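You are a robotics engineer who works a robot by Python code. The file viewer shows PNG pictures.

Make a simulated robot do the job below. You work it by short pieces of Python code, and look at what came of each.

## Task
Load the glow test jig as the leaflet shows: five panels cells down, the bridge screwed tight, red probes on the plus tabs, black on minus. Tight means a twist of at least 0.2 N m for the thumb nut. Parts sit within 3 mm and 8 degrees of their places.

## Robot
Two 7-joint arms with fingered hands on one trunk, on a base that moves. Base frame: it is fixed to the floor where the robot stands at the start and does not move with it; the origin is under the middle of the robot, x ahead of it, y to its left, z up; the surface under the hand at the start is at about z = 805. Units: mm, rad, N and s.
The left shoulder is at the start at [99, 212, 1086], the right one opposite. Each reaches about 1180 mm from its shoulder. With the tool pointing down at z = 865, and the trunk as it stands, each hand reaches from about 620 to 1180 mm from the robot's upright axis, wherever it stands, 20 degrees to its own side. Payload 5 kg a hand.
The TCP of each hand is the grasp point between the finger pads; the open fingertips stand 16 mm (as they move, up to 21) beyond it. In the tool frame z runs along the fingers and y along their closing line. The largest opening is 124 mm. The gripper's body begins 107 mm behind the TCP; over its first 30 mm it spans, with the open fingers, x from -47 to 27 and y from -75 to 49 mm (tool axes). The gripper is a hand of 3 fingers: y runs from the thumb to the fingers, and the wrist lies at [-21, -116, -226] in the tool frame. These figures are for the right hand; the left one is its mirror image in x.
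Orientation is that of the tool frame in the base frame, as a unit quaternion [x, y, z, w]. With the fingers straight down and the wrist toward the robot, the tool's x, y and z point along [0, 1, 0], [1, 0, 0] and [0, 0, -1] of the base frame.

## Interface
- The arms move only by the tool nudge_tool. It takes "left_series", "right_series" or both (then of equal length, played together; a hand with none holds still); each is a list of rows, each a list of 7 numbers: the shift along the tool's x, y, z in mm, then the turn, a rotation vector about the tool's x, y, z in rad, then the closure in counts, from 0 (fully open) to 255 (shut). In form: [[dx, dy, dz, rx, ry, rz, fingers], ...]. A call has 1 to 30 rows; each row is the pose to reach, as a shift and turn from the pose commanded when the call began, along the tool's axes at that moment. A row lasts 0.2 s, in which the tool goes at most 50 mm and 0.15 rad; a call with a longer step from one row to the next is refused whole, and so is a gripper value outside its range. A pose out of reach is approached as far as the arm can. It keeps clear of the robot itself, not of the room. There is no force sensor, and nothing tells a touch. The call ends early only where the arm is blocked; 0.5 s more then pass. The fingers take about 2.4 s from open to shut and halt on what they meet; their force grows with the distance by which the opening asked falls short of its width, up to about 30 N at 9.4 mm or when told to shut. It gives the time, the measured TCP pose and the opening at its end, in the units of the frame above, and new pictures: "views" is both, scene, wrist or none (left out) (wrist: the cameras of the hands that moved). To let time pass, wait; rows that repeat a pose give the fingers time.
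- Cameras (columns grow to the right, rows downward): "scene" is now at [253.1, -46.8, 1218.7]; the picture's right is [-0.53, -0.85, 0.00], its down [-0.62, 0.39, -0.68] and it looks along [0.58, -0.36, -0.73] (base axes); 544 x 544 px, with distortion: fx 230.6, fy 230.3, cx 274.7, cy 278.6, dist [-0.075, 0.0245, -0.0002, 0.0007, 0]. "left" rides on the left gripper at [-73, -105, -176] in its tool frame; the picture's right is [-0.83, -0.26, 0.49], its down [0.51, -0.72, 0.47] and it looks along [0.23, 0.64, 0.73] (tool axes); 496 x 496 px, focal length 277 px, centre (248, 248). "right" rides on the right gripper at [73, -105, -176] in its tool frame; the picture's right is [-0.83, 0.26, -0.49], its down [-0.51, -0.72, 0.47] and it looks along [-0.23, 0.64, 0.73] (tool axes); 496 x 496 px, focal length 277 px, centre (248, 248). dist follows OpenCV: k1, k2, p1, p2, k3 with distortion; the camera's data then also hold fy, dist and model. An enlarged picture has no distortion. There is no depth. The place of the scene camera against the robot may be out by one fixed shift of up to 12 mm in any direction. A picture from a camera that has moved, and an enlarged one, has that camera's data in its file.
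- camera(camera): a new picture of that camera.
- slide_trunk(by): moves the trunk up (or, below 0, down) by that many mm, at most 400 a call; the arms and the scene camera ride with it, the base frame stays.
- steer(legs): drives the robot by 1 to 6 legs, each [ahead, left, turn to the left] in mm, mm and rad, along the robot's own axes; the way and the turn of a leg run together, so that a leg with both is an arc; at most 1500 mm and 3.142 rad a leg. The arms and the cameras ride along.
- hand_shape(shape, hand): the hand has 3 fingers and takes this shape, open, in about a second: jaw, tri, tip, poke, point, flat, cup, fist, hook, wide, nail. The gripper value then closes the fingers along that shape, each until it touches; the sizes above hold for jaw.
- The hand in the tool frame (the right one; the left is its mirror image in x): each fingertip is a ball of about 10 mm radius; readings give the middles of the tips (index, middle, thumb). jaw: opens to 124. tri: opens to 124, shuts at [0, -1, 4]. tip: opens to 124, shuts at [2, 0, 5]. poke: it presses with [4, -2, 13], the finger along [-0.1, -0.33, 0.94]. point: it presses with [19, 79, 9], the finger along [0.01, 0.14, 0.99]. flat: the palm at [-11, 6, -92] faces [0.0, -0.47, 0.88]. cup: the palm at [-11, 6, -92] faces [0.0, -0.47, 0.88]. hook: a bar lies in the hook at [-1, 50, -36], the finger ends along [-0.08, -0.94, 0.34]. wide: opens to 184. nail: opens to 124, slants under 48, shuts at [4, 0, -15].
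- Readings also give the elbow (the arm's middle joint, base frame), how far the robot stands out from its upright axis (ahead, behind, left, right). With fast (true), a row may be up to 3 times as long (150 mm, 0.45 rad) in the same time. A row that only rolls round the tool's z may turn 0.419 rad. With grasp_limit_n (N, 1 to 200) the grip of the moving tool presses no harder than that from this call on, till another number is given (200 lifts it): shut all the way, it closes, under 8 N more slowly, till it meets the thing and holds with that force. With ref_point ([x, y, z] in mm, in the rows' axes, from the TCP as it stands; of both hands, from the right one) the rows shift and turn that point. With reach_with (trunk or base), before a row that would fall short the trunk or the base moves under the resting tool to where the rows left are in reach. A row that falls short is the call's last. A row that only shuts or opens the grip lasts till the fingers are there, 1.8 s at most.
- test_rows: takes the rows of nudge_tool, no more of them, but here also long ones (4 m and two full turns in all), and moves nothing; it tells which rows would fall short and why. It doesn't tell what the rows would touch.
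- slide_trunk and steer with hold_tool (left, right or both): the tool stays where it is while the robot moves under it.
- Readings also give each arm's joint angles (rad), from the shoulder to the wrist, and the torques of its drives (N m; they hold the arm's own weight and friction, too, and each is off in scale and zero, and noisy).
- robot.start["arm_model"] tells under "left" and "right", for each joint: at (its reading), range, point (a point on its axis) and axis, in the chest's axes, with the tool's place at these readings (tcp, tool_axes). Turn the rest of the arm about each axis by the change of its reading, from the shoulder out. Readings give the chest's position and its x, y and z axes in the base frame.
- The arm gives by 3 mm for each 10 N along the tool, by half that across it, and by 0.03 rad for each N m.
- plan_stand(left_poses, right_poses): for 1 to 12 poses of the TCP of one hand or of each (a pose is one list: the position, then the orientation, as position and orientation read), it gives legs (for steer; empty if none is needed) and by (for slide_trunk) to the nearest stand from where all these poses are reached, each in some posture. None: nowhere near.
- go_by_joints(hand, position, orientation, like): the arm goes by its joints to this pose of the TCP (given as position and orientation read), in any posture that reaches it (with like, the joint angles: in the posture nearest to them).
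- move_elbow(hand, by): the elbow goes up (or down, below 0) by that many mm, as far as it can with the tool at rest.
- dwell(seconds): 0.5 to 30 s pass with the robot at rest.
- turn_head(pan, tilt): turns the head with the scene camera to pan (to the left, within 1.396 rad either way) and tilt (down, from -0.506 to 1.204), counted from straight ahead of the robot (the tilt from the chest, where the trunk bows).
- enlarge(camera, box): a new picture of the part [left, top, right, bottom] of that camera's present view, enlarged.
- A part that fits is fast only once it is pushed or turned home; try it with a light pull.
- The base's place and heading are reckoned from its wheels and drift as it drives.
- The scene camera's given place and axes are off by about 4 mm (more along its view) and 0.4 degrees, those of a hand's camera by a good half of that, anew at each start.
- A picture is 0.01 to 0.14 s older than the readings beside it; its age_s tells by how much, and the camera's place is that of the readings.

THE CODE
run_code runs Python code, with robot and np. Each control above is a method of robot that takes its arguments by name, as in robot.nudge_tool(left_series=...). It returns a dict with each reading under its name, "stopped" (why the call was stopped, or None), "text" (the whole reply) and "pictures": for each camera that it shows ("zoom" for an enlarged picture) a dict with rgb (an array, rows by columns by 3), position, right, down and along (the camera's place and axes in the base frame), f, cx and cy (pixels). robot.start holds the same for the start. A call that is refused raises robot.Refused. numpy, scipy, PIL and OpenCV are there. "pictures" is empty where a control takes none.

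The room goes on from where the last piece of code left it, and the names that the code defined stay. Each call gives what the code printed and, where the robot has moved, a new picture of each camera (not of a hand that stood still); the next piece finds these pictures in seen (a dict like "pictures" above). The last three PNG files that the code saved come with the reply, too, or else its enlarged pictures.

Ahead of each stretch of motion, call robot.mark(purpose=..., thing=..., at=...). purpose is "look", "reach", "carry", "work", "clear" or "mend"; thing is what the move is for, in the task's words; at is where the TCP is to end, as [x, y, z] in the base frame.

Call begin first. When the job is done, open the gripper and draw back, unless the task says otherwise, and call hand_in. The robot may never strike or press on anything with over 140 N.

Request:
begin()

```text
The code runs in /workdir/runs/start0.
time: 0.0
left_position: [803.3, -80.8, 1120.0]
left_orientation: [0.707, 0.707, 0.0, 0.001]
left_finger_gap: 123.5
left_shape: jaw
left_fingertips: [[-9.1, 71.3, 4.2], [15.9, 70.9, 5.0], [-0.2, -71.9, 2.1]]
left_joint angles: [2.087, 0.15, -0.824, 1.583, 0.726, -2.011, 0.932]
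left_joint torques: [44.03, -0.21, 14.46, 0.64, -1.06, 0.73, -0.04]
left_elbow: [580.0, 255.3, 1056.9]
right_position: [534.2, -557.9, 1169.7]
right_orientation: [0.707, 0.707, 0.0, 0.001]
right_finger_gap: 123.6
right_shape: jaw
right_fingertips: [[9.1, 71.0, 4.1], [-15.8, 72.6, 4.7], [-0.4, -72.5, 1.6]]
right_joint angles: [0.728, 1.506, 0.712, 1.95, 1.58, -1.742, 0.34]
right_joint torques: [15.53, 34.06, 11.35, -2.76, 0.15, 1.1, -0.06]
right_elbow: [127.9, -690.3, 1078.8]
trunk travel left (down, up): [-275.0, 288.0]
robot x, y, heading: [0.8, 1.9, 0.001]
stands out: [900.0, 297.0, 343.0, 766.0]
chest position: [83.8, 0.2, 1098.2]
chest axes: [[0.8074, 0.0, -0.59], [0.0, 1.0, 0.0], [0.59, 0.0, 0.8074]]
head pan, tilt: [-0.557, 0.822]
at 0 s; pictures: scene, right, left
```

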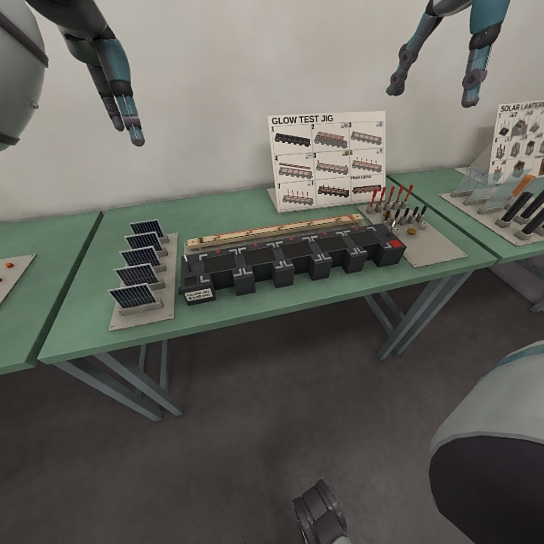

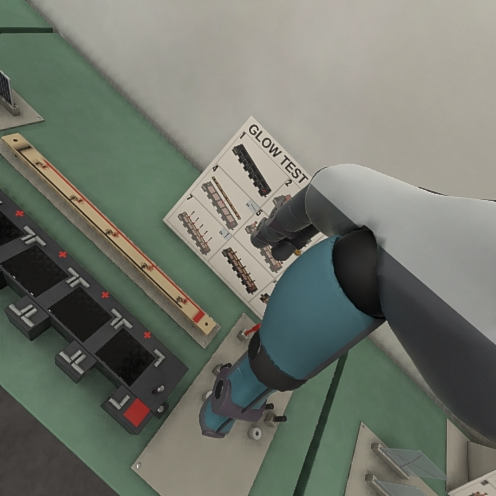

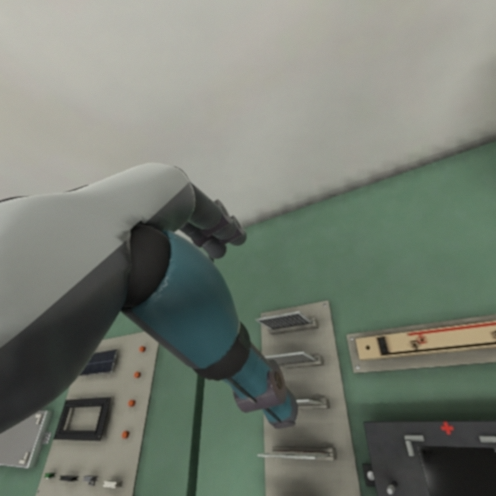

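```python
from PIL import Image
import json
def save(p,name,scale=1):
    im=Image.fromarray(p['rgb'])
    if scale!=1: im=im.resize((int(im.width*scale),int(im.height*scale)),Image.LANCZOS)
    im.save(name)
r=robot.enlarge(camera='scene',box=[262,100,392,220]); save(r['pictures']['zoom'],'a.png',2)
print({k:(v if k!='rgb' else v.shape) for k,v in r['pictures']['zoom'].items()})
print(r['text'])
r=robot.enlarge(camera='scene',box=[95,190,295,350]); save(r['pictures']['zoom'],'b.png',2)
r=robot.enlarge(camera='scene',box=[300,160,480,300]); save(r['pictures']['zoom'],'c.png',2)
print(robot.start.keys())
print(robot.start['arm_model'])
```

```text
{'position': array([ 253.1,  -46.8, 1218.7]), 'right': array([-0.5284, -0.849 ,  0.    ]), 'down': array([-0.622 ,  0.3872, -0.6806]), 'along': array([ 0.5778, -0.3597, -0.7327]), 'f': 920.0, 'cx': 53.0, 'cy': 764.1, 'age_s': 0.039, 'rgb': (544, 544, 3)}
3.99 times; it has an f, cx and cy of its own
dict_keys(['stopped', 'text', 'time', 'left_position', 'left_orientation', 'left_finger_gap', 'left_shape', 'left_fingertips', 'left_joint angles', 'left_joint torques', 'left_elbow', 'right_position', 'right_orientation', 'right_finger_gap', 'right_shape', 'right_fingertips', 'right_joint angles', 'right_joint torques', 'right_elbow', 'trunk travel left (down, up)', 'robot x, y, heading', 'stands out', 'chest position', 'chest axes', 'head pan, tilt', 'pictures', 'arm_model'])
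{'left': {'at': [2.08689, 0.14957, -0.82345, 1.58284, 0.72623, -2.0101, 0.9327], 'range': [[-1.15192, 2.96706], [-0.40143, 2.56563], [-2.56563, 2.56563], [0.03491, 2.51327], [-2.86234, 2.86234], [-2.00713, 2.00713], [-3.00197, 3.00197]], 'point': [[20.0, 127.9, 0.0], [20.0, 211.7, 0.0], [143.4, 233.1, 70.0], [422.8, 256.9, 256.6], [418.2, 159.2, 364.7], [342.9, -59.1, 556.6], [395.5, -59.1, 540.7]], 'axis': [[0.0, -1.0, 0.0], [-0.4935, 0.0, 0.8698], [-0.8601, -0.149, -0.488], [0.45, -0.6721, -0.588], [0.2507, 0.7271, -0.6392], [-0.2327, -0.5956, -0.7688], [-0.9571, -0.0002, 0.2898]], 'slides': [False, False, False, False, False, False, False], 'tcp': [569.4, -80.4, 442.9], 'tool_axes': [[-0.0001, 1.0, 0.0001], [0.8074, 0.0001, 0.59], [0.59, 0.0001, -0.8074]]}, 'right': {'at': [0.72867, 1.5057, 0.7114, 1.94883, 1.579, -1.74201, 0.34034], 'range': [[-1.15192, 2.96706], [-0.40143, 2.56563], [-2.56563, 2.56563], [0.03491, 2.51327], [-2.86234, 2.86234], [-2.00713, 2.00713], [-3.00197, 3.00197]], 'point': [[20.0, -128.0, 0.0], [20.0, -211.7, 0.0], [26.2, -355.0, -7.0], [45.4, -690.7, 12.4], [63.6, -678.0, 156.5], [95.4, -579.3, 438.3], [148.1, -579.3, 422.3]], 'axis': [[0.0, -1.0, 0.0], [-0.7461, 0.0, -0.6659], [0.0433, -0.9979, -0.0485], [-0.9904, -0.0492, 0.1292], [0.106, 0.3289, 0.9384], [0.0968, -0.9426, 0.3194], [0.9571, 0.0001, -0.2897]], 'slides': [False, False, False, False, False, False, False], 'tcp': [322.0, -557.9, 324.5], 'tool_axes': [[-0.0001, 1.0, 0.0], [0.8074, 0.0001, 0.5901], [0.5901, 0.0001, -0.8074]]}}
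at 0 s; pictures: a.png, b.png, c.png
```

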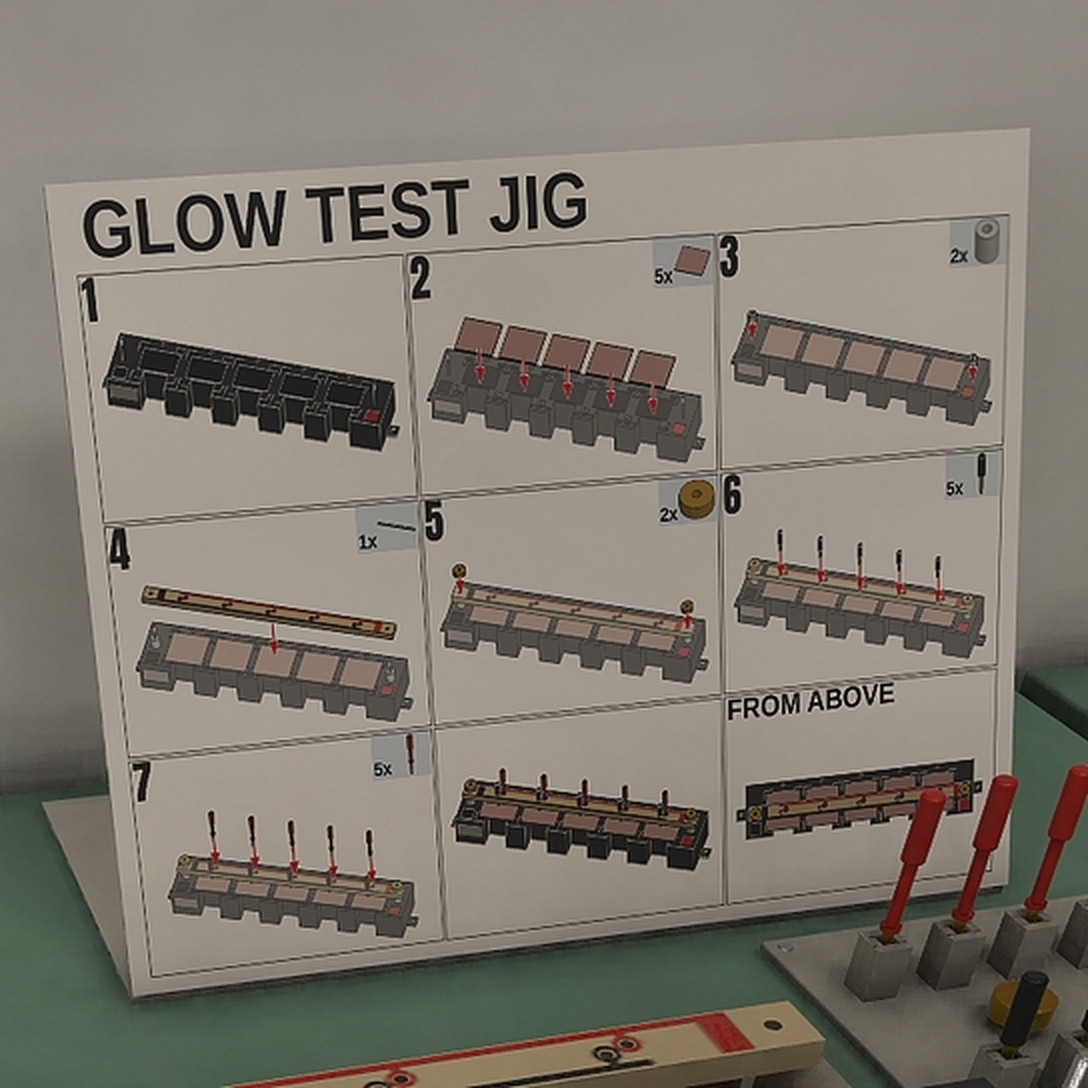

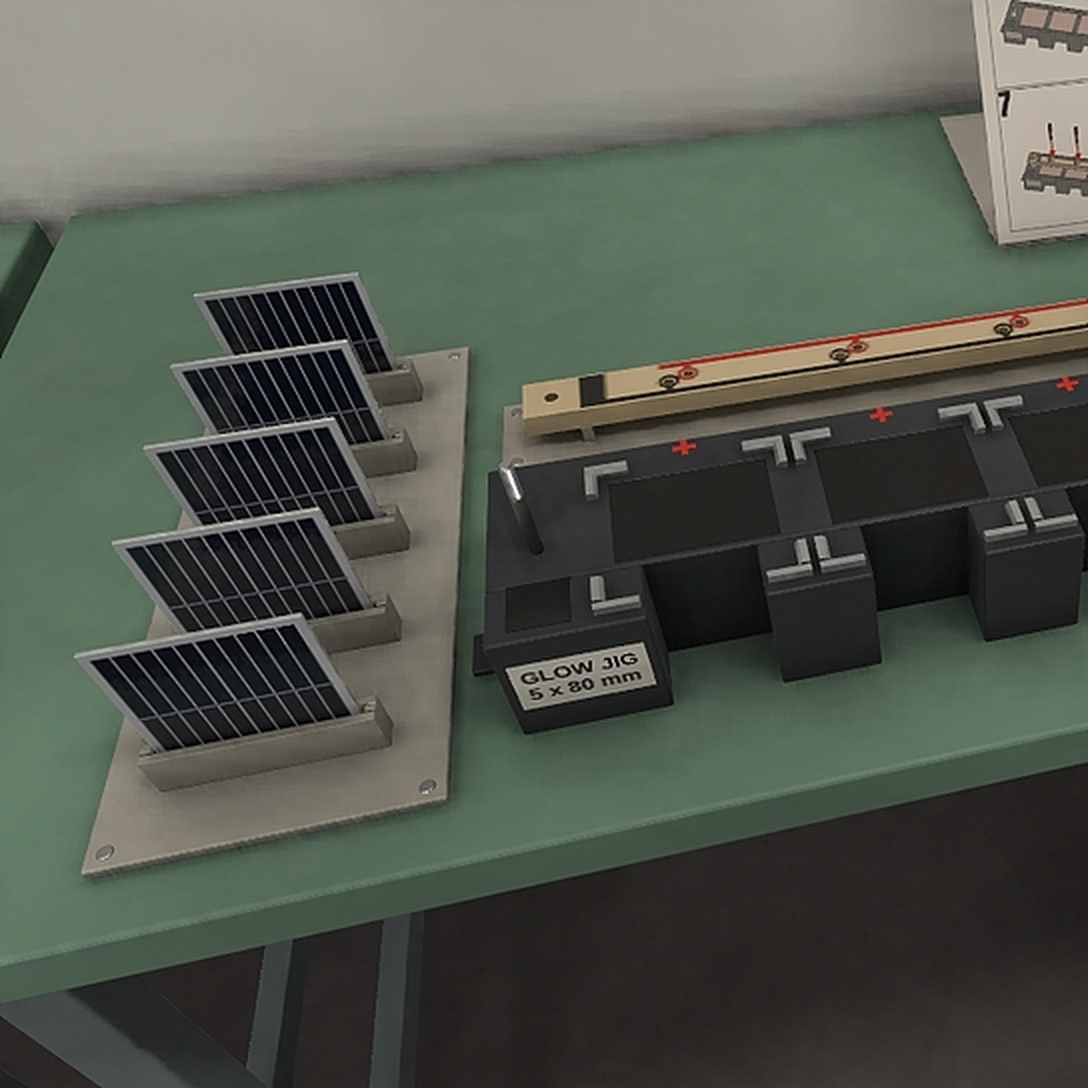

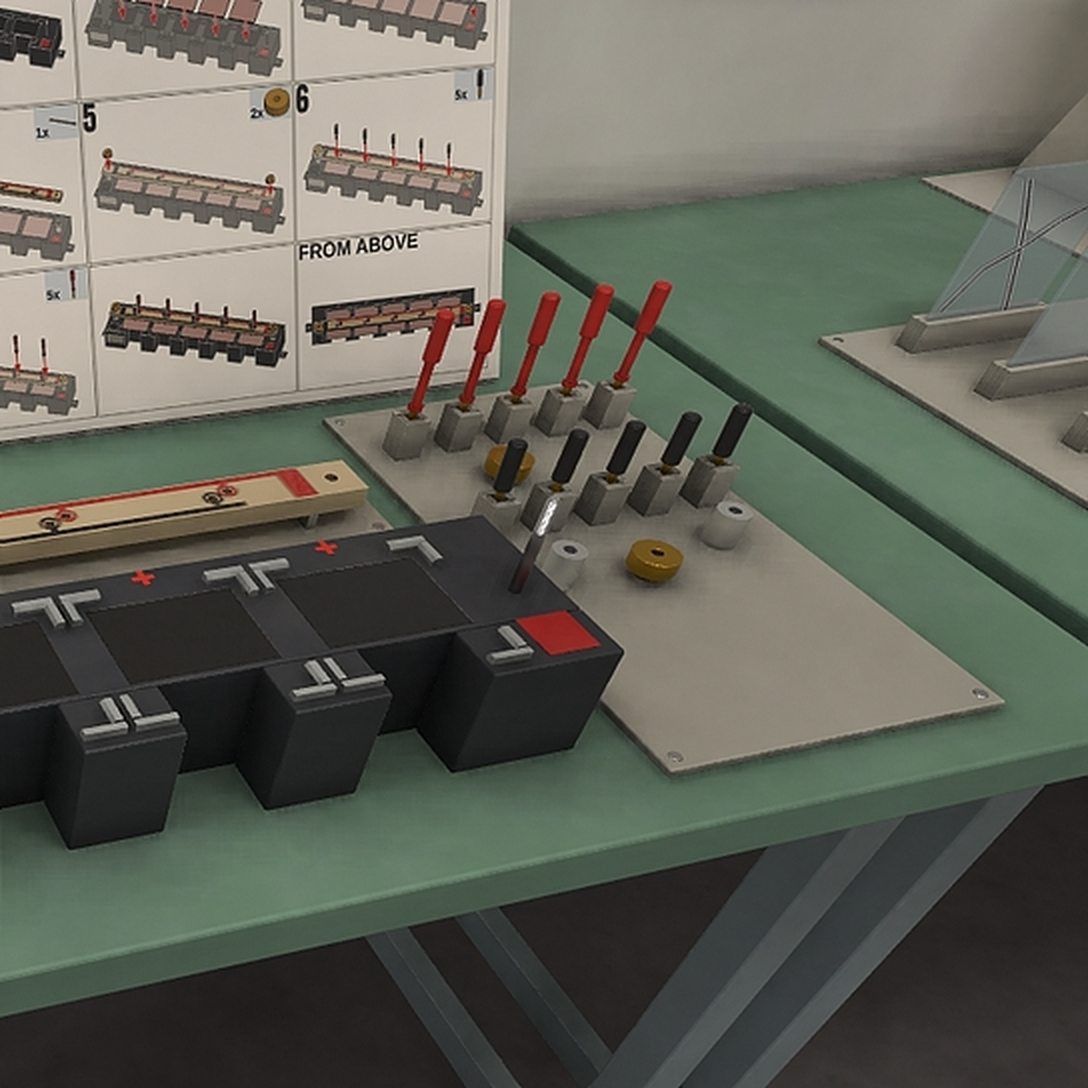

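```python
r=robot.enlarge(camera='scene',box=[268,118,348,198]); save(r['pictures']['zoom'],'a.png',2)
r=robot.enlarge(camera='scene',box=[310,118,390,198]); save(r['pictures']['zoom'],'b.png',2)
r=robot.enlarge(camera='right',box=[160,130,290,260]); save(r['pictures']['zoom'],'c.png',2)
```

```text
at 0 s; pictures: a.png, b.png, c.png
```

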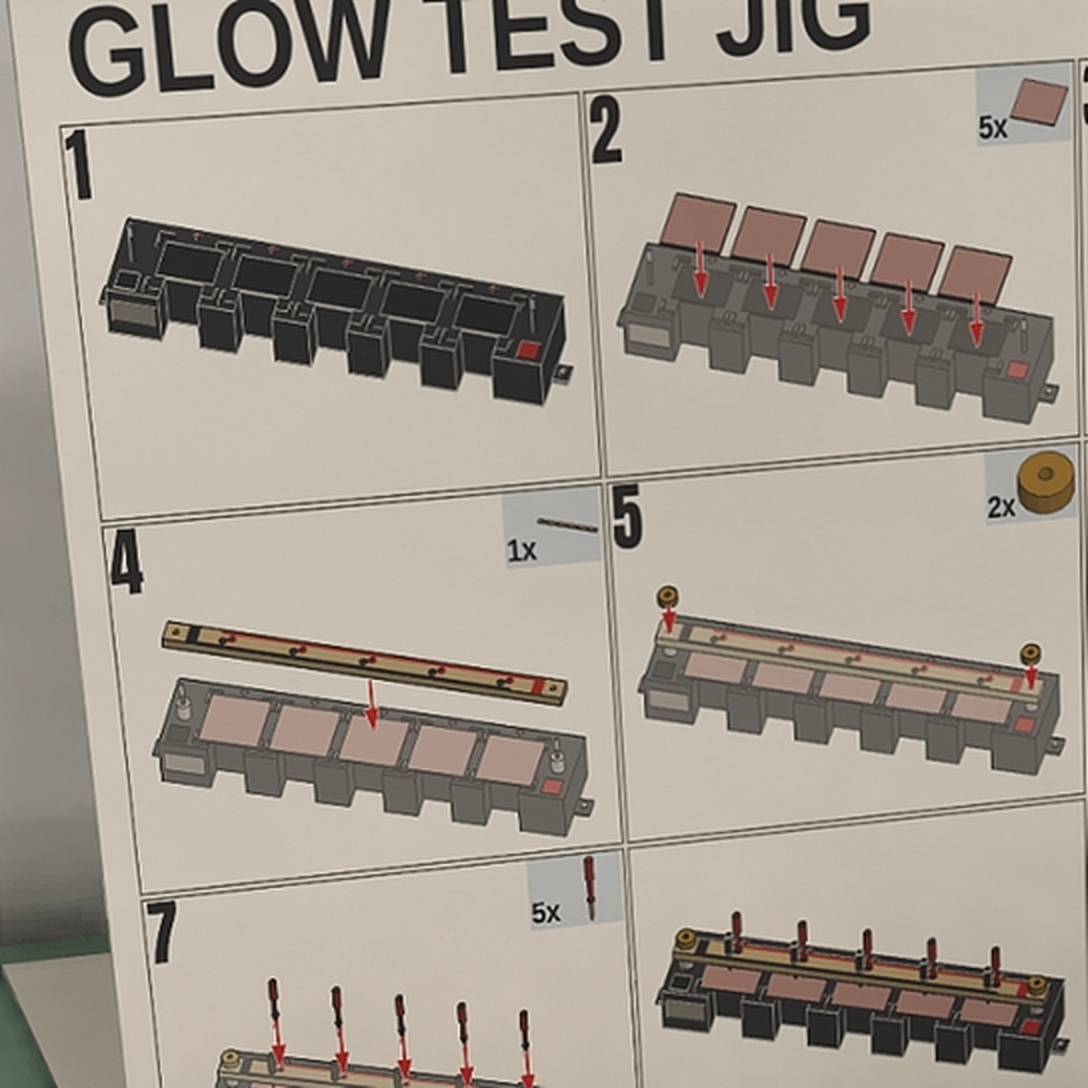

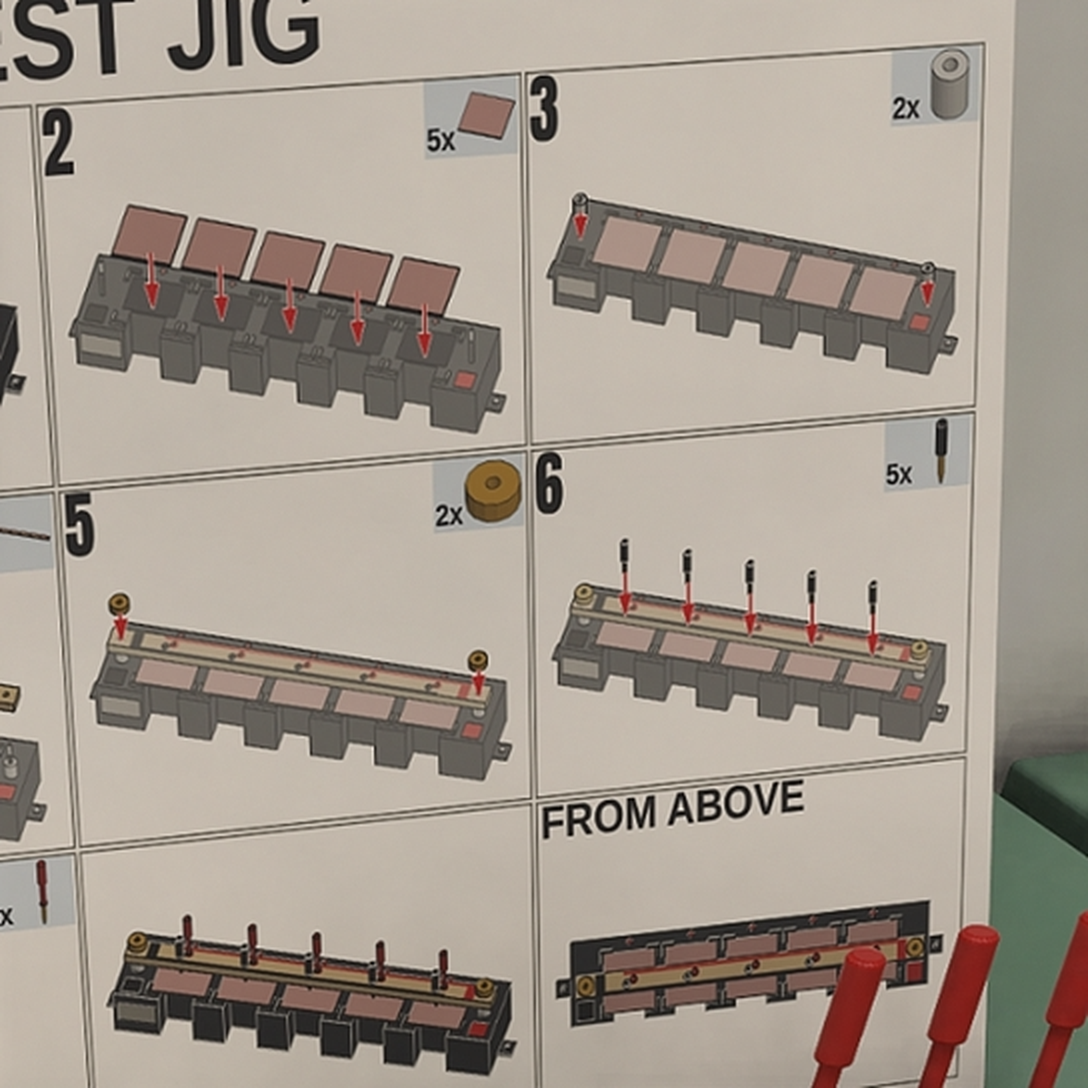

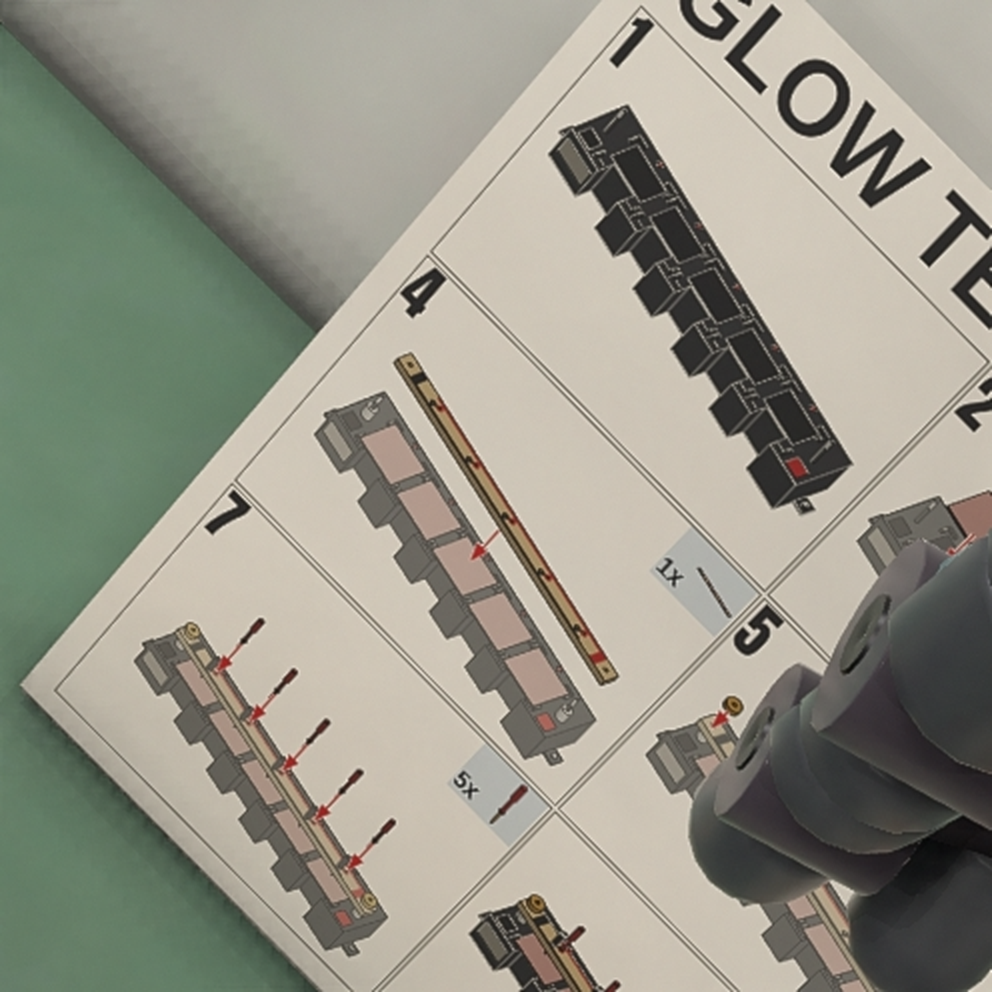

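```python
r=robot.enlarge(camera='left',box=[240,290,400,450]); save(r['pictures']['zoom'],'a.png',2)
r=robot.enlarge(camera='left',box=[336,300,496,496]); save(r['pictures']['zoom'],'b.png',2)
r=robot.enlarge(camera='right',box=[0,240,250,490]); save(r['pictures']['zoom'],'c.png',2)
```

```text
at 0 s; pictures: a.png, b.png, c.png
```

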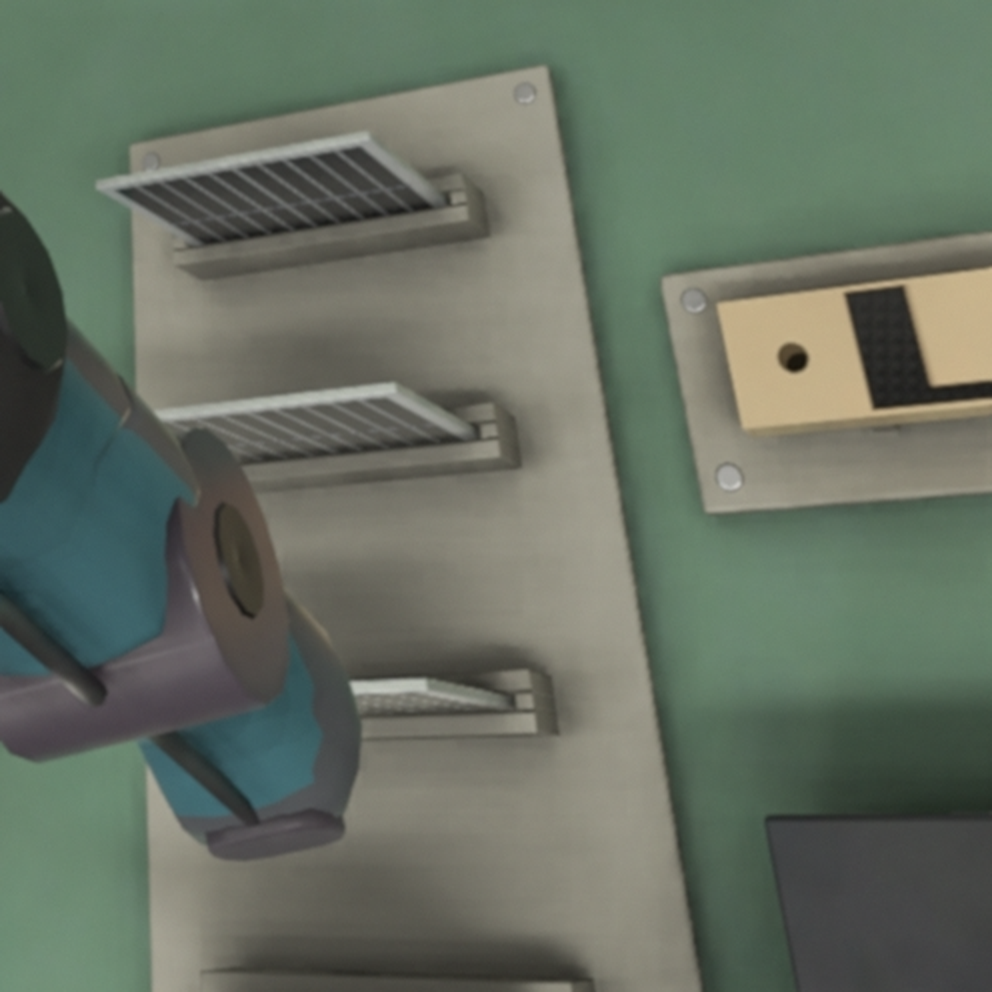

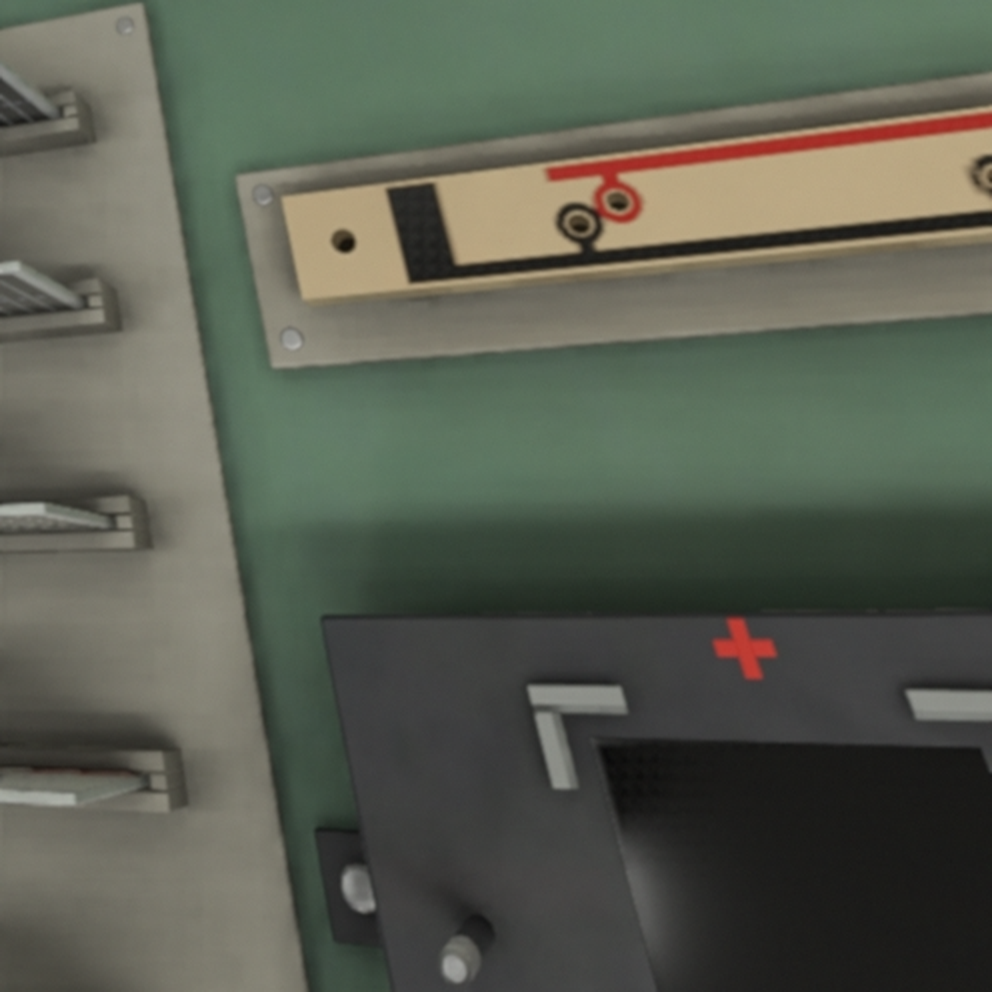

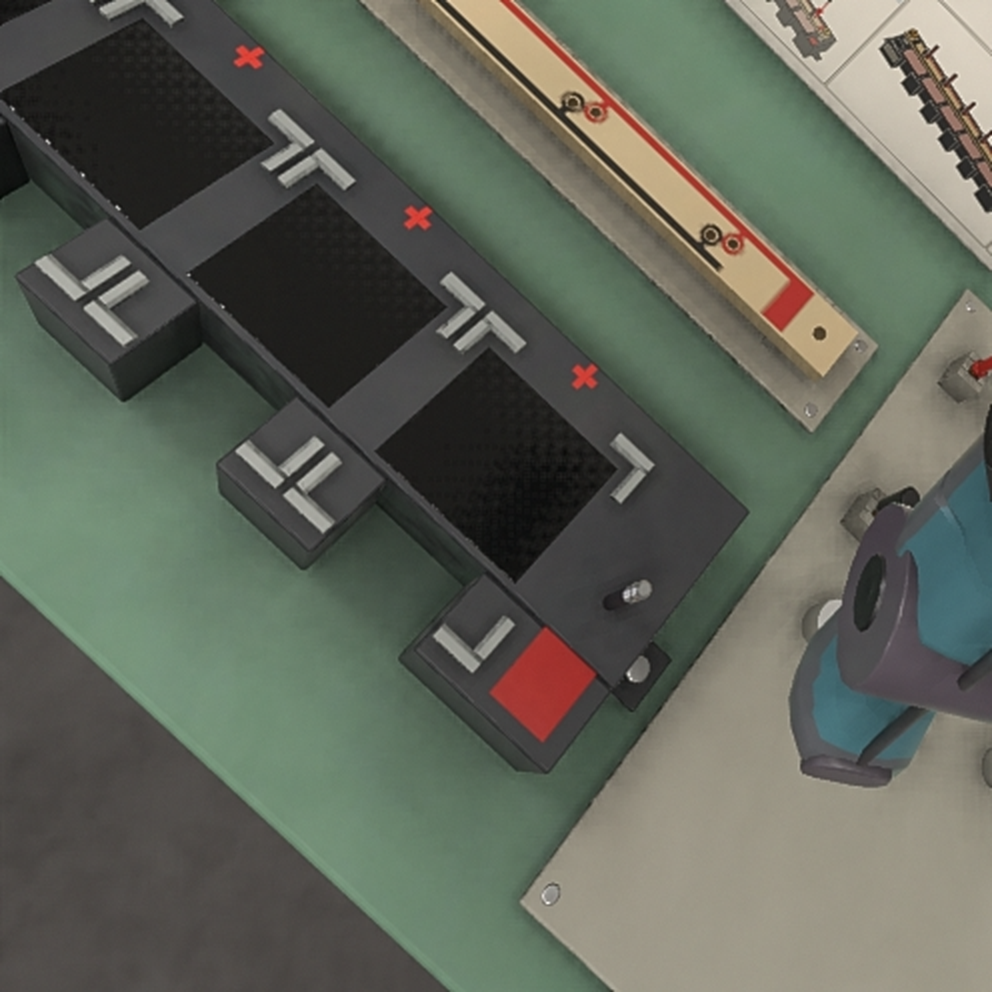

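```python
import cv2
from scipy.spatial.transform import Rotation as Rot
np.set_printoptions(precision=2,suppress=True,linewidth=160)
def Z(cam,box):
    return robot.enlarge(camera=cam,box=[int(b) for b in box])['pictures']['zoom']
def ray(p,u,v,s=2):
    u=u/s; v=v/s
    if 'dist' in p and p.get('dist') is not None:
        K=np.array([[p['f'],0,p['cx']],[0,p.get('fy',p['f']),p['cy']],[0,0,1]])
        x,y=cv2.undistortPoints(np.array([[[u,v]]],float),K,np.array(p['dist'],float))[0,0]
    else:
        x=(u-p['cx'])/p['f']; y=(v-p['cy'])/p['f']
    d=np.array(p['along'])+x*np.array(p['right'])+y*np.array(p['down'])
    return np.array(p['position'],float),d/np.linalg.norm(d)
def onz(p,u,v,z,s=2):
    o,d=ray(p,u,v,s); return o+d*(z-o[2])/d[2]
def tri(*obs):
    A=np.zeros((3,3));b=np.zeros(3);rs=[]
    for ob in obs:
        o,d=ray(*ob); M=np.eye(3)-np.outer(d,d);A+=M;b+=M@o;rs.append((o,M))
    X=np.linalg.solve(A,b)
    return X,np.array([np.linalg.norm(M@(X-o)) for o,M in rs])
def proj(p,X,s=2):
    X=np.atleast_2d(X)-np.array(p['position'])
    z=X@np.array(p['along']);x=X@np.array(p['right'])/z;y=X@np.array(p['down'])/z
    if p.get('dist') is not None:
        k1,k2,p1,p2,k3=p['dist'];r2=x*x+y*y;k=1+k1*r2+k2*r2*r2+k3*r2**3
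        x,y=x*k+2*p1*x*y+p2*(r2+2*x*x),y*k+p1*(r2+2*y*y)+2*p2*x*y
    return np.squeeze(np.stack([p['f']*x+p['cx'],p.get('fy',p['f'])*y+p['cy']],-1)*s)
S1=Z('scene',[95,190,295,350]);S2=Z('scene',[300,160,480,300])
L1=Z('left',[240,290,400,450]);L2=Z('left',[336,300,496,496]);R1=Z('right',[0,240,250,490])
print({k:(v if k!='rgb' else v.shape) for k,v in robot.start['pictures']['scene'].items()})
print({k:(v if k!='rgb' else v.shape) for k,v in robot.start['pictures']['left'].items()})
print({k:(v if k!='rgb' else v.shape) for k,v in robot.start['pictures']['right'].items()})
print('bridge hole L',tri((S1,551,397),(L2,343,241)))
print('plus1',tri((S1,684,447),(L2,745,648)))
print('stud L top',tri((S1,506,469),(L2,456,967)))
print('stud L base',tri((S1,537,547),(L2,476,931)))
print('rack screw',tri((S1,455,356),(L2,125,26)))
print('blk1',tri((S1,669,381),(L2,579,223)))
print('red1',tri((S1,688,373),(L2,618,201)))
print('panel5 top R',tri((S1,358,273),(L1,369,135)))
print('panel5 top L',tri((S1,195,296),(L1,98,185)))
print('panel4 top R',tri((S1,349,341),(L1,396,387)))
print('panel3 top R',tri((S1,334,419),(L1,428,685)))
print('bridge hole R',tri((S2,331,477),(R1,819,333)))
print('plus5',tri((S2,326,547),(R1,584,377)))
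print('plus4',tri((S2,143,578),(R1,417,218)))
print('stud R top',tri((S2,552,501),(R1,645,588)))
print('stud R base',tri((S2,516,588),(R1,612,602)))
print('tray screw',tri((S2,675,757),(R1,551,894)))
print('blk5',tri((S2,212,498),(R1,711,235)))
print('red5',tri((S2,228,491),(R1,733,243)))
```

```text
{'position': array([ 253.1,  -46.8, 1218.7]), 'right': array([-0.53, -0.85,  0.  ]), 'down': array([-0.62,  0.39, -0.68]), 'along': array([ 0.58, -0.36, -0.73]), 'f': 230.6, 'cx': 274.7, 'cy': 278.6, 'fy': 230.3, 'dist': array([-0.07,  0.02, -0.  ,  0.  ,  0.  ]), 'model': 'radial', 'age_s': 0.039, 'rgb': (544, 544, 3)}
{'position': array([ 699. , -154.1, 1293.7]), 'right': array([-0.26, -0.83, -0.49]), 'down': array([-0.72,  0.51, -0.47]), 'along': array([ 0.64,  0.23, -0.73]), 'f': 276.6, 'cx': 248.0, 'cy': 248.0, 'age_s': 0.034, 'rgb': (496, 496, 3)}
{'position': array([ 428.5, -483.9, 1346.8]), 'right': array([ 0.26, -0.83,  0.49]), 'down': array([-0.72, -0.51, -0.47]), 'along': array([ 0.64, -0.23, -0.73]), 'f': 276.6, 'cx': 248.0, 'cy': 248.0, 'age_s': 0.047, 'rgb': (496, 496, 3)}
bridge hole L (array([ 814.65, -126.77,  814.87]), array([3.55, 3.55]))
plus1 (array([ 694.29, -161.37,  851.34]), array([4.02, 4.02]))
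stud L top (array([663.27, -80.01, 897.71]), array([2.86, 2.86]))
stud L base (array([663.65, -80.  , 852.95]), array([2.41, 2.41]))
rack screw (array([918.67, -95.18, 789.31]), array([3.15, 3.15]))
blk1 (array([ 793.07, -186.5 ,  816.08]), array([4.11, 4.11]))
red1 (array([ 794.22, -198.39,  816.2 ]), array([4.41, 4.41]))
panel5 top R (array([893.19, -62.94, 870.05]), array([2.72, 2.72]))
panel5 top L (array([917.75,  14.24, 868.92]), array([1.62, 1.62]))
panel4 top R (array([831.61, -44.76, 871.08]), array([2.06, 2.06]))
panel3 top R (array([770.35, -25.85, 872.58]), array([2.34, 2.34]))
bridge hole R (array([ 662.99, -622.93,  811.83]), array([4.1, 4.1]))
plus5 (array([ 582.18, -523.65,  848.43]), array([4.49, 4.49]))
plus4 (array([ 609.75, -430.46,  849.54]), array([3.17, 3.17]))
stud R top (array([ 511.77, -575.06,  895.05]), array([5.77, 5.77]))
stud R base (array([ 510.47, -574.69,  849.31]), array([5.58, 5.58]))
tray screw (array([ 422.07, -610.21,  794.66]), array([6.83, 6.83]))
blk5 (array([ 682.39, -549.89,  812.52]), array([3.44, 3.44]))
red5 (array([ 683.56, -562.21,  812.56]), array([2.89, 2.89]))
at 0 s; pictures: 013_zoom.png, 014_zoom.png, 015_zoom.png
```

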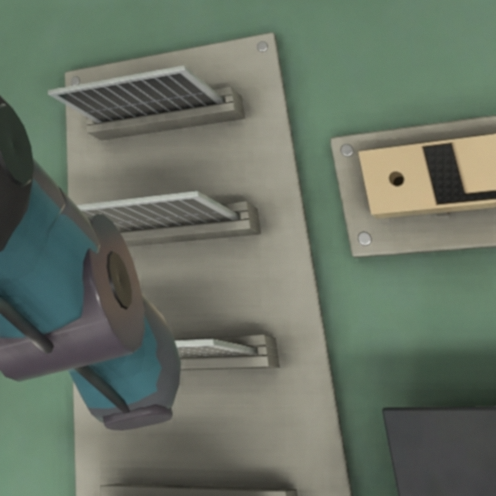

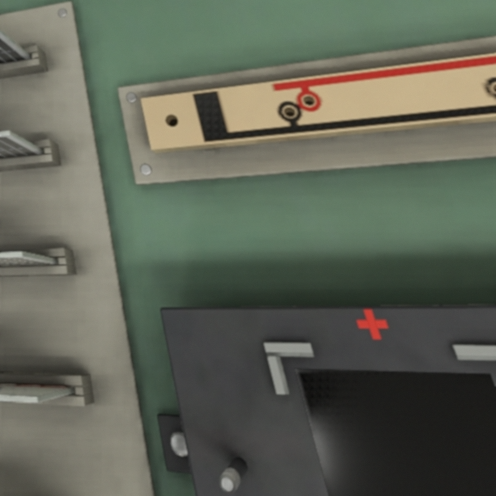

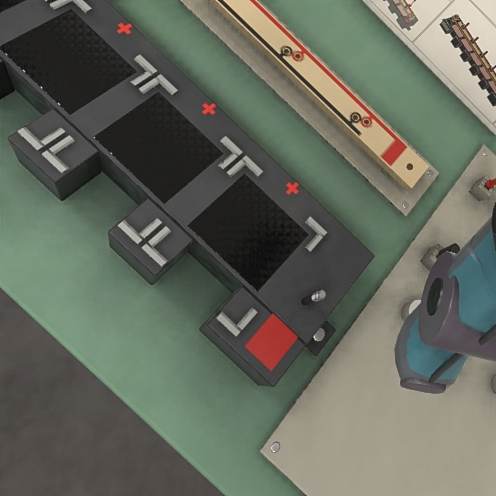

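```python
L3=Z('left',[254,413,337,496]);save(L3,'a.png',2)
S3=Z('scene',[175,232,266,323]);save(S3,'b.png',2)
S4=Z('scene',[350,172,441,263]);save(S4,'c.png',2)
```

```text
at 0 s; pictures: a.png, b.png, c.png
```

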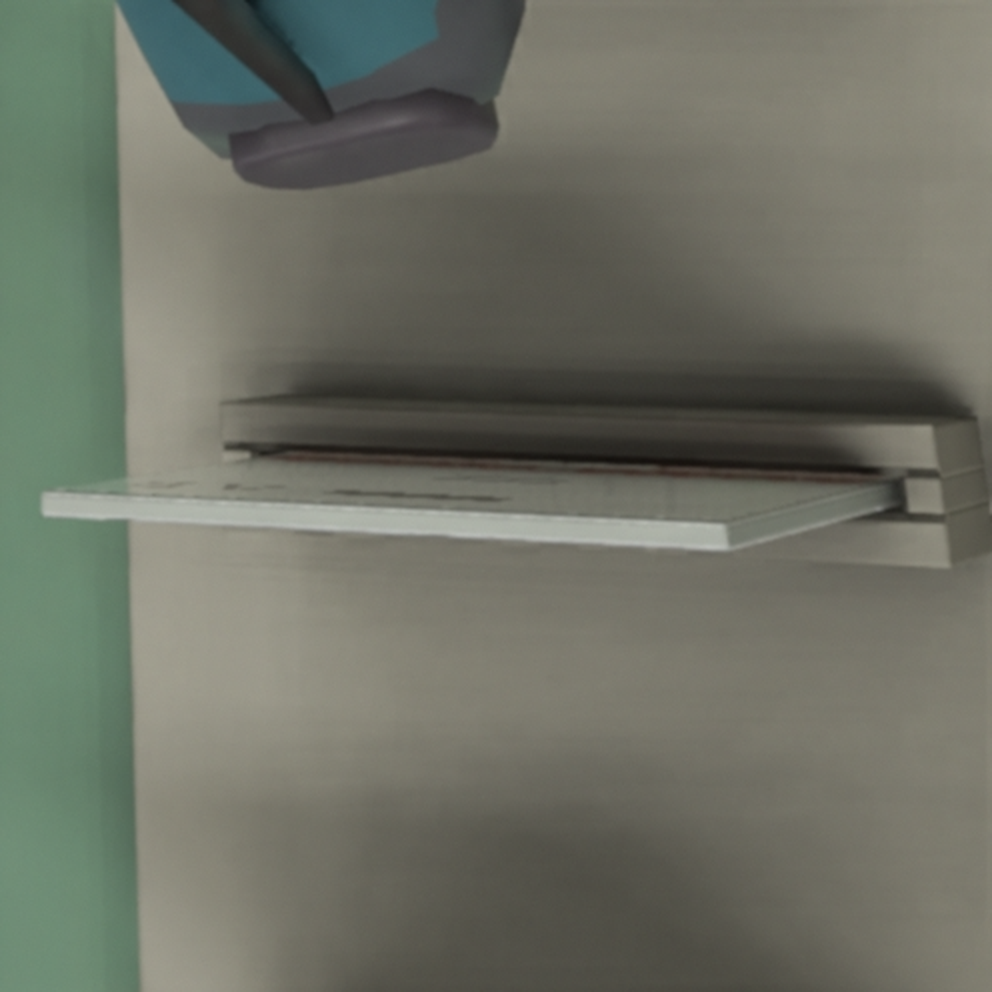

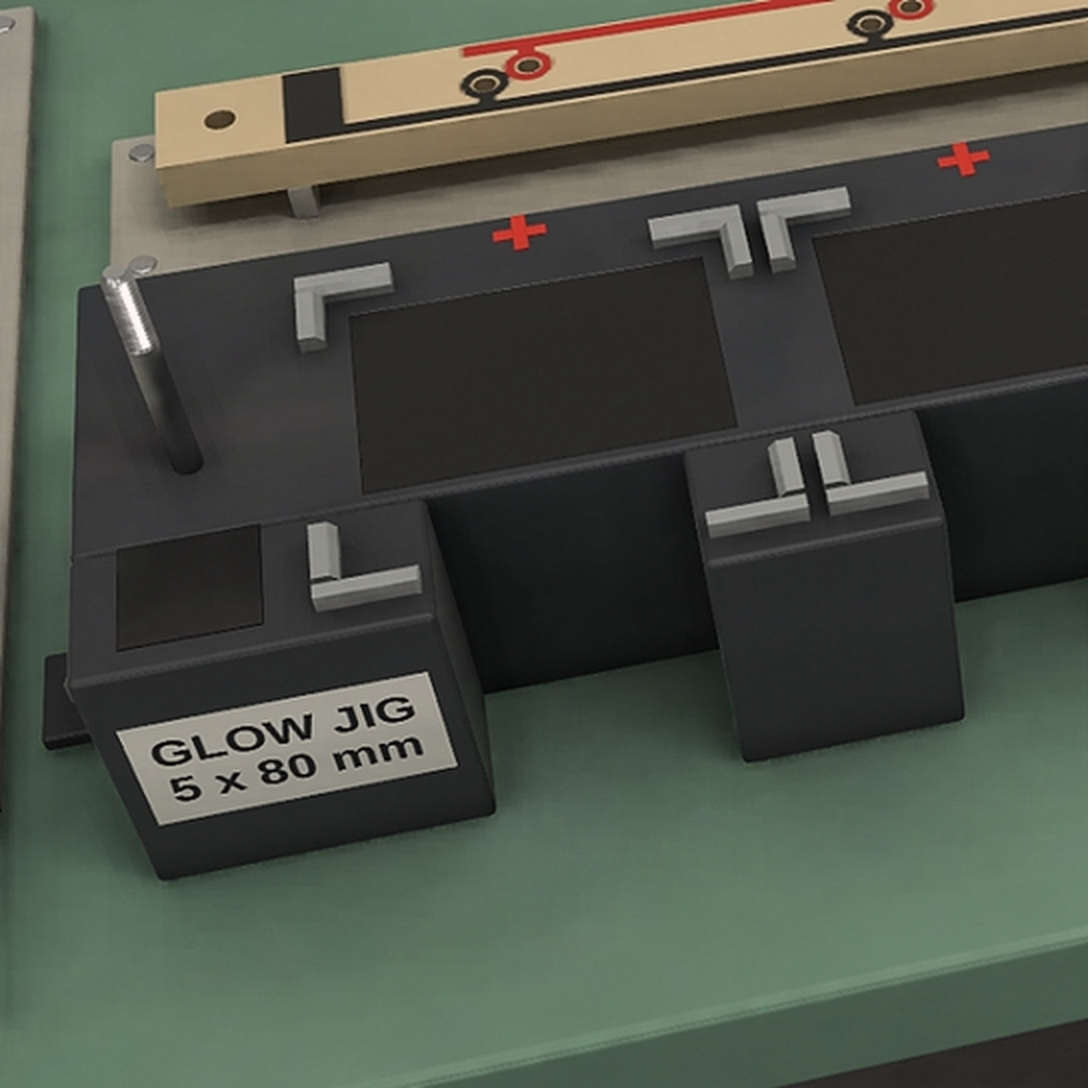

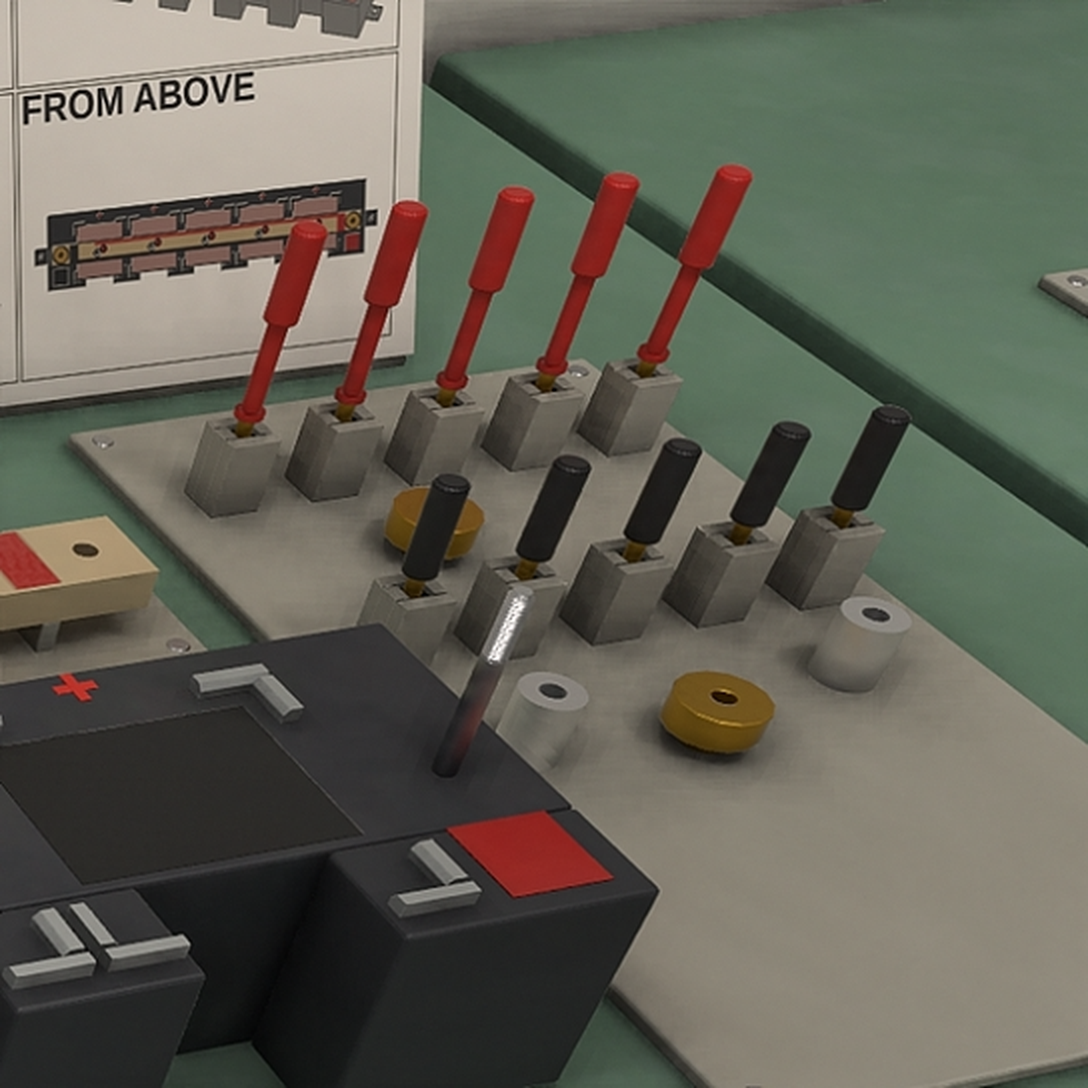

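```python
from scipy.optimize import least_squares
def corr(p,c):
    # c: 6 vector, shift (mm) and turn (rad) in camera axes
    A=np.stack([p['right'],p['down'],p['along']],1)
    U,_,Vt=np.linalg.svd(A);A=U@Vt
    q={k:v for k,v in p.items()}
    q['position']=np.array(p['position'])+A@c[:3]
    B=A@Rot.from_rotvec(c[3:6]).as_matrix()
    q['right'],q['down'],q['along']=B[:,0],B[:,1],B[:,2]
    return q
obs0={'bhL':[('s',S1,551,397),('l',L2,343,241)],'plus1':[('s',S3,519,232),('l',L2,745,648)],'studLt':[('s',S3,113,272),('l',L2,456,967)],
'studLb':[('s',S3,188,463),('l',L2,476,931)],'rs':[('s',S1,455,356),('l',L2,125,26)],'b1':[('s',S3,484,85),('l',L2,579,223)],'r1':[('s',S3,528,66),('l',L2,618,201)],
'p5R':[('s',S1,358,273),('l',L1,369,135)],'p5L':[('s',S1,195,296),('l',L1,98,185)],'p4R':[('s',S1,349,341),('l',L1,396,387)],
'bhR':[('s',S4,86,549),('r',R1,819,333)],'plus5':[('s',S4,75,687),('r',R1,584,377)],'plus4':[('s',S2,143,578),('r',R1,417,218)],
'studRb':[('s',S4,446,768),('r',R1,612,602)],'ts':[('s',S2,675,757),('r',R1,551,894)],'b5':[('s',S2,212,498),('r',R1,711,235)],'r5':[('s',S2,228,491),('r',R1,733,243)],
'redsq1':[('s',S4,546,811),('r',R1,595,677)],'redsq2':[('s',S4,612,878),('r',R1,543,741)],'redsq3':[('s',S4,515,897),('r',R1,490,693)],'redsq4':[('s',S4,448,828),('r',R1,545,628)],
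'win1':[('s',S3,350,317),('l',L2,596,738)],'bsc1':[('s',S3,141,152),('l',L2,263,195)],'bsc2':[('s',S3,143,264),('l',L2,291,339)],'ts2':[('s',S4,104,441),('r',R1,968,306)]}
names=list(obs0)
def f(x):
    C={'s':x[0:6],'l':x[6:12],'r':x[12:18]};res=[]
    for i,n in enumerate(names):
        X=x[18+3*i:21+3*i]
        for c,p,u,v in obs0[n]:
            res+=list((proj(corr(p,C[c]),X)-[u,v])/(2*p['f'])/0.0008)
    res+=list(x[0:3]/8)+list(x[3:6]/0.005)+list(x[6:9]/1.7)+list(x[9:12]/0.003)+list(x[12:15]/1.7)+list(x[15:18]/0.003)
    P=lambda n:x[18+3*names.index(n):21+3*names.index(n)]
    for n in ['plus5','plus4','redsq1','redsq2','redsq3','redsq4','win1']: res.append((P(n)[2]-P('plus1')[2])/0.4)
    for n in ['bhR','b1','r1','b5','r5']: res.append((P(n)[2]-P('bhL')[2])/0.4)
    return np.array(res)
x0=np.concatenate([np.zeros(18)]+[tri(*[o[1:] for o in obs0[n]])[0] for n in names])
sol=least_squares(f,x0,x_scale=np.r_[[1,1,1,.002,.002,.002]*3,np.ones(3*len(names))]);x=sol.x
print(sol.cost,x[:18].reshape(3,6)*[1,1,1,1e3,1e3,1e3])
P0={n:x[18+3*i:21+3*i] for i,n in enumerate(names)}
C0={'s':x[0:6],'l':x[6:12],'r':x[12:18]}
d=P0['studLb']-P0['studRb'];th=np.arctan2(d[1],d[0])-np.pi/2;print('theta',np.degrees(th),np.linalg.norm(d))
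O=(P0['studLb']+P0['studRb'])/2;O[2]=0
RT=Rot.from_euler('z',th).as_matrix()
toT=lambda X:(np.array(X)-O)@RT
for n in names: print(n,P0[n],toT(P0[n]))
print('O',O)
zj=P0['plus1'][2]
s3=corr(S3,C0['s']);s1=corr(S1,C0['s']);s2=corr(S2,C0['s']);s4=corr(S4,C0['s'])
for n,(u,v) in dict(toothL=(709,567),toothR=(944,518),notchL=(427,500),notchR=(686,452),endR=(435,614),far=(79,288),w2=(705,257),w3=(737,427)).items(): print(n,toT(onz(s3,u,v,zj)))
for z in (786,788,790,792): print(z,toT(onz(s3,746,761,z)),toT(onz(s3,963,719,z)),'edge',toT(onz(s3,1080,935,z)),toT(onz(s3,420,1085,z)))
print('robot',toT([0,0,0]))
```

```text
15.962607342810637 [[  7.89  -3.39 -12.72   1.66   0.64   6.05]
 [ -1.62   1.26  -1.67  -1.63  -0.55   0.27]
 [  0.76   0.23   3.03  -1.21   2.65   1.2 ]]
theta -17.49431332354943 519.4407405824901
bhL [ 809.26 -128.69  826.66] [155.07 259.2  826.66]
plus1 [ 691.44 -163.13  860.05] [ 53.05 190.93 860.05]
studLt [661.55 -82.47 908.61] [  0.29 258.87 908.61]
studLb [661.53 -81.57 860.07] [  0.   259.72 860.07]
rs [909.53 -97.63 804.68] [241.36 318.96 804.68]
b1 [ 788.3  -187.7   826.62] [152.81 196.61 826.62]
r1 [ 789.41 -199.67  826.67] [157.47 185.53 826.67]
p5R [883.98 -66.28 885.24] [207.57 341.18 885.24]
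p5L [907.69   9.32 884.72] [207.45 420.41 884.72]
p4R [825.15 -47.98 884.5 ] [145.96 340.95 884.5 ]
bhR [ 653.74 -623.04  826.68] [ 155.34 -259.04  826.68]
plus5 [ 576.15 -526.95  860.07] [  52.46 -190.72  860.07]
plus4 [ 604.69 -435.94  860.09] [ 52.32 -95.34 860.09]
studRb [ 505.38 -576.99  860.03] [  -0.   -259.72  860.03]
ts [ 418.   -612.57  803.74] [ -72.64 -319.92  803.74]
b5 [ 673.76 -552.08  826.59] [ 153.11 -185.35  826.59]
r5 [ 674.96 -564.06  826.65] [ 157.86 -196.41  826.65]
redsq1 [ 481.14 -582.73  860.11] [ -21.39 -272.48  860.11]
redsq2 [ 457.55 -574.92  860.  ] [ -46.23 -272.12  860.  ]
redsq3 [ 464.89 -550.34  860.07] [ -46.62 -246.48  860.07]
redsq4 [ 489.32 -557.95  860.16] [ -21.03 -246.39  860.16]
win1 [ 685.4  -124.6   859.87] [ 35.7  225.86 859.87]
bsc1 [ 836.7  -112.33  805.63] [176.32 283.05 805.63]
bsc2 [795.1  -99.16 805.19] [132.69 283.1  805.19]
ts2 [ 717.56 -704.89  805.56] [ 240.81 -317.92  805.56]
O [ 583.45 -329.28    0.  ]
toothL [-53.3  165.14 860.05]
toothR [-52.12 120.3  860.05]
notchL [-22.05 214.88 860.05]
notchR [-21.78 165.32 860.05]
endR [-52.11 215.43 860.05]
far [ 58.53 280.34 860.05]
w2 [ 34.93 153.93 860.05]
w3 [-17.4  154.74 860.05]
786 [-39.75 165.42 786.  ] [-40.22 119.13 786.  ] edge [-100.72  107.67  786.  ] [-102.2   236.82  786.  ]
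788 [-41.4  165.42 788.  ] [-41.88 119.33 788.  ] edge [-102.1   107.92  788.  ] [-103.58  236.49  788.  ]
790 [-43.06 165.41 790.  ] [-43.53 119.53 790.  ] edge [-103.49  108.18  790.  ] [-104.95  236.16  790.  ]
792 [-44.72 165.4  792.  ] [-45.19 119.73 792.  ] edge [-104.87  108.43  792.  ] [-106.33  235.84  792.  ]
robot [-655.45  138.66    0.  ]
at 0 s; pictures: none, as the robot has not moved
```

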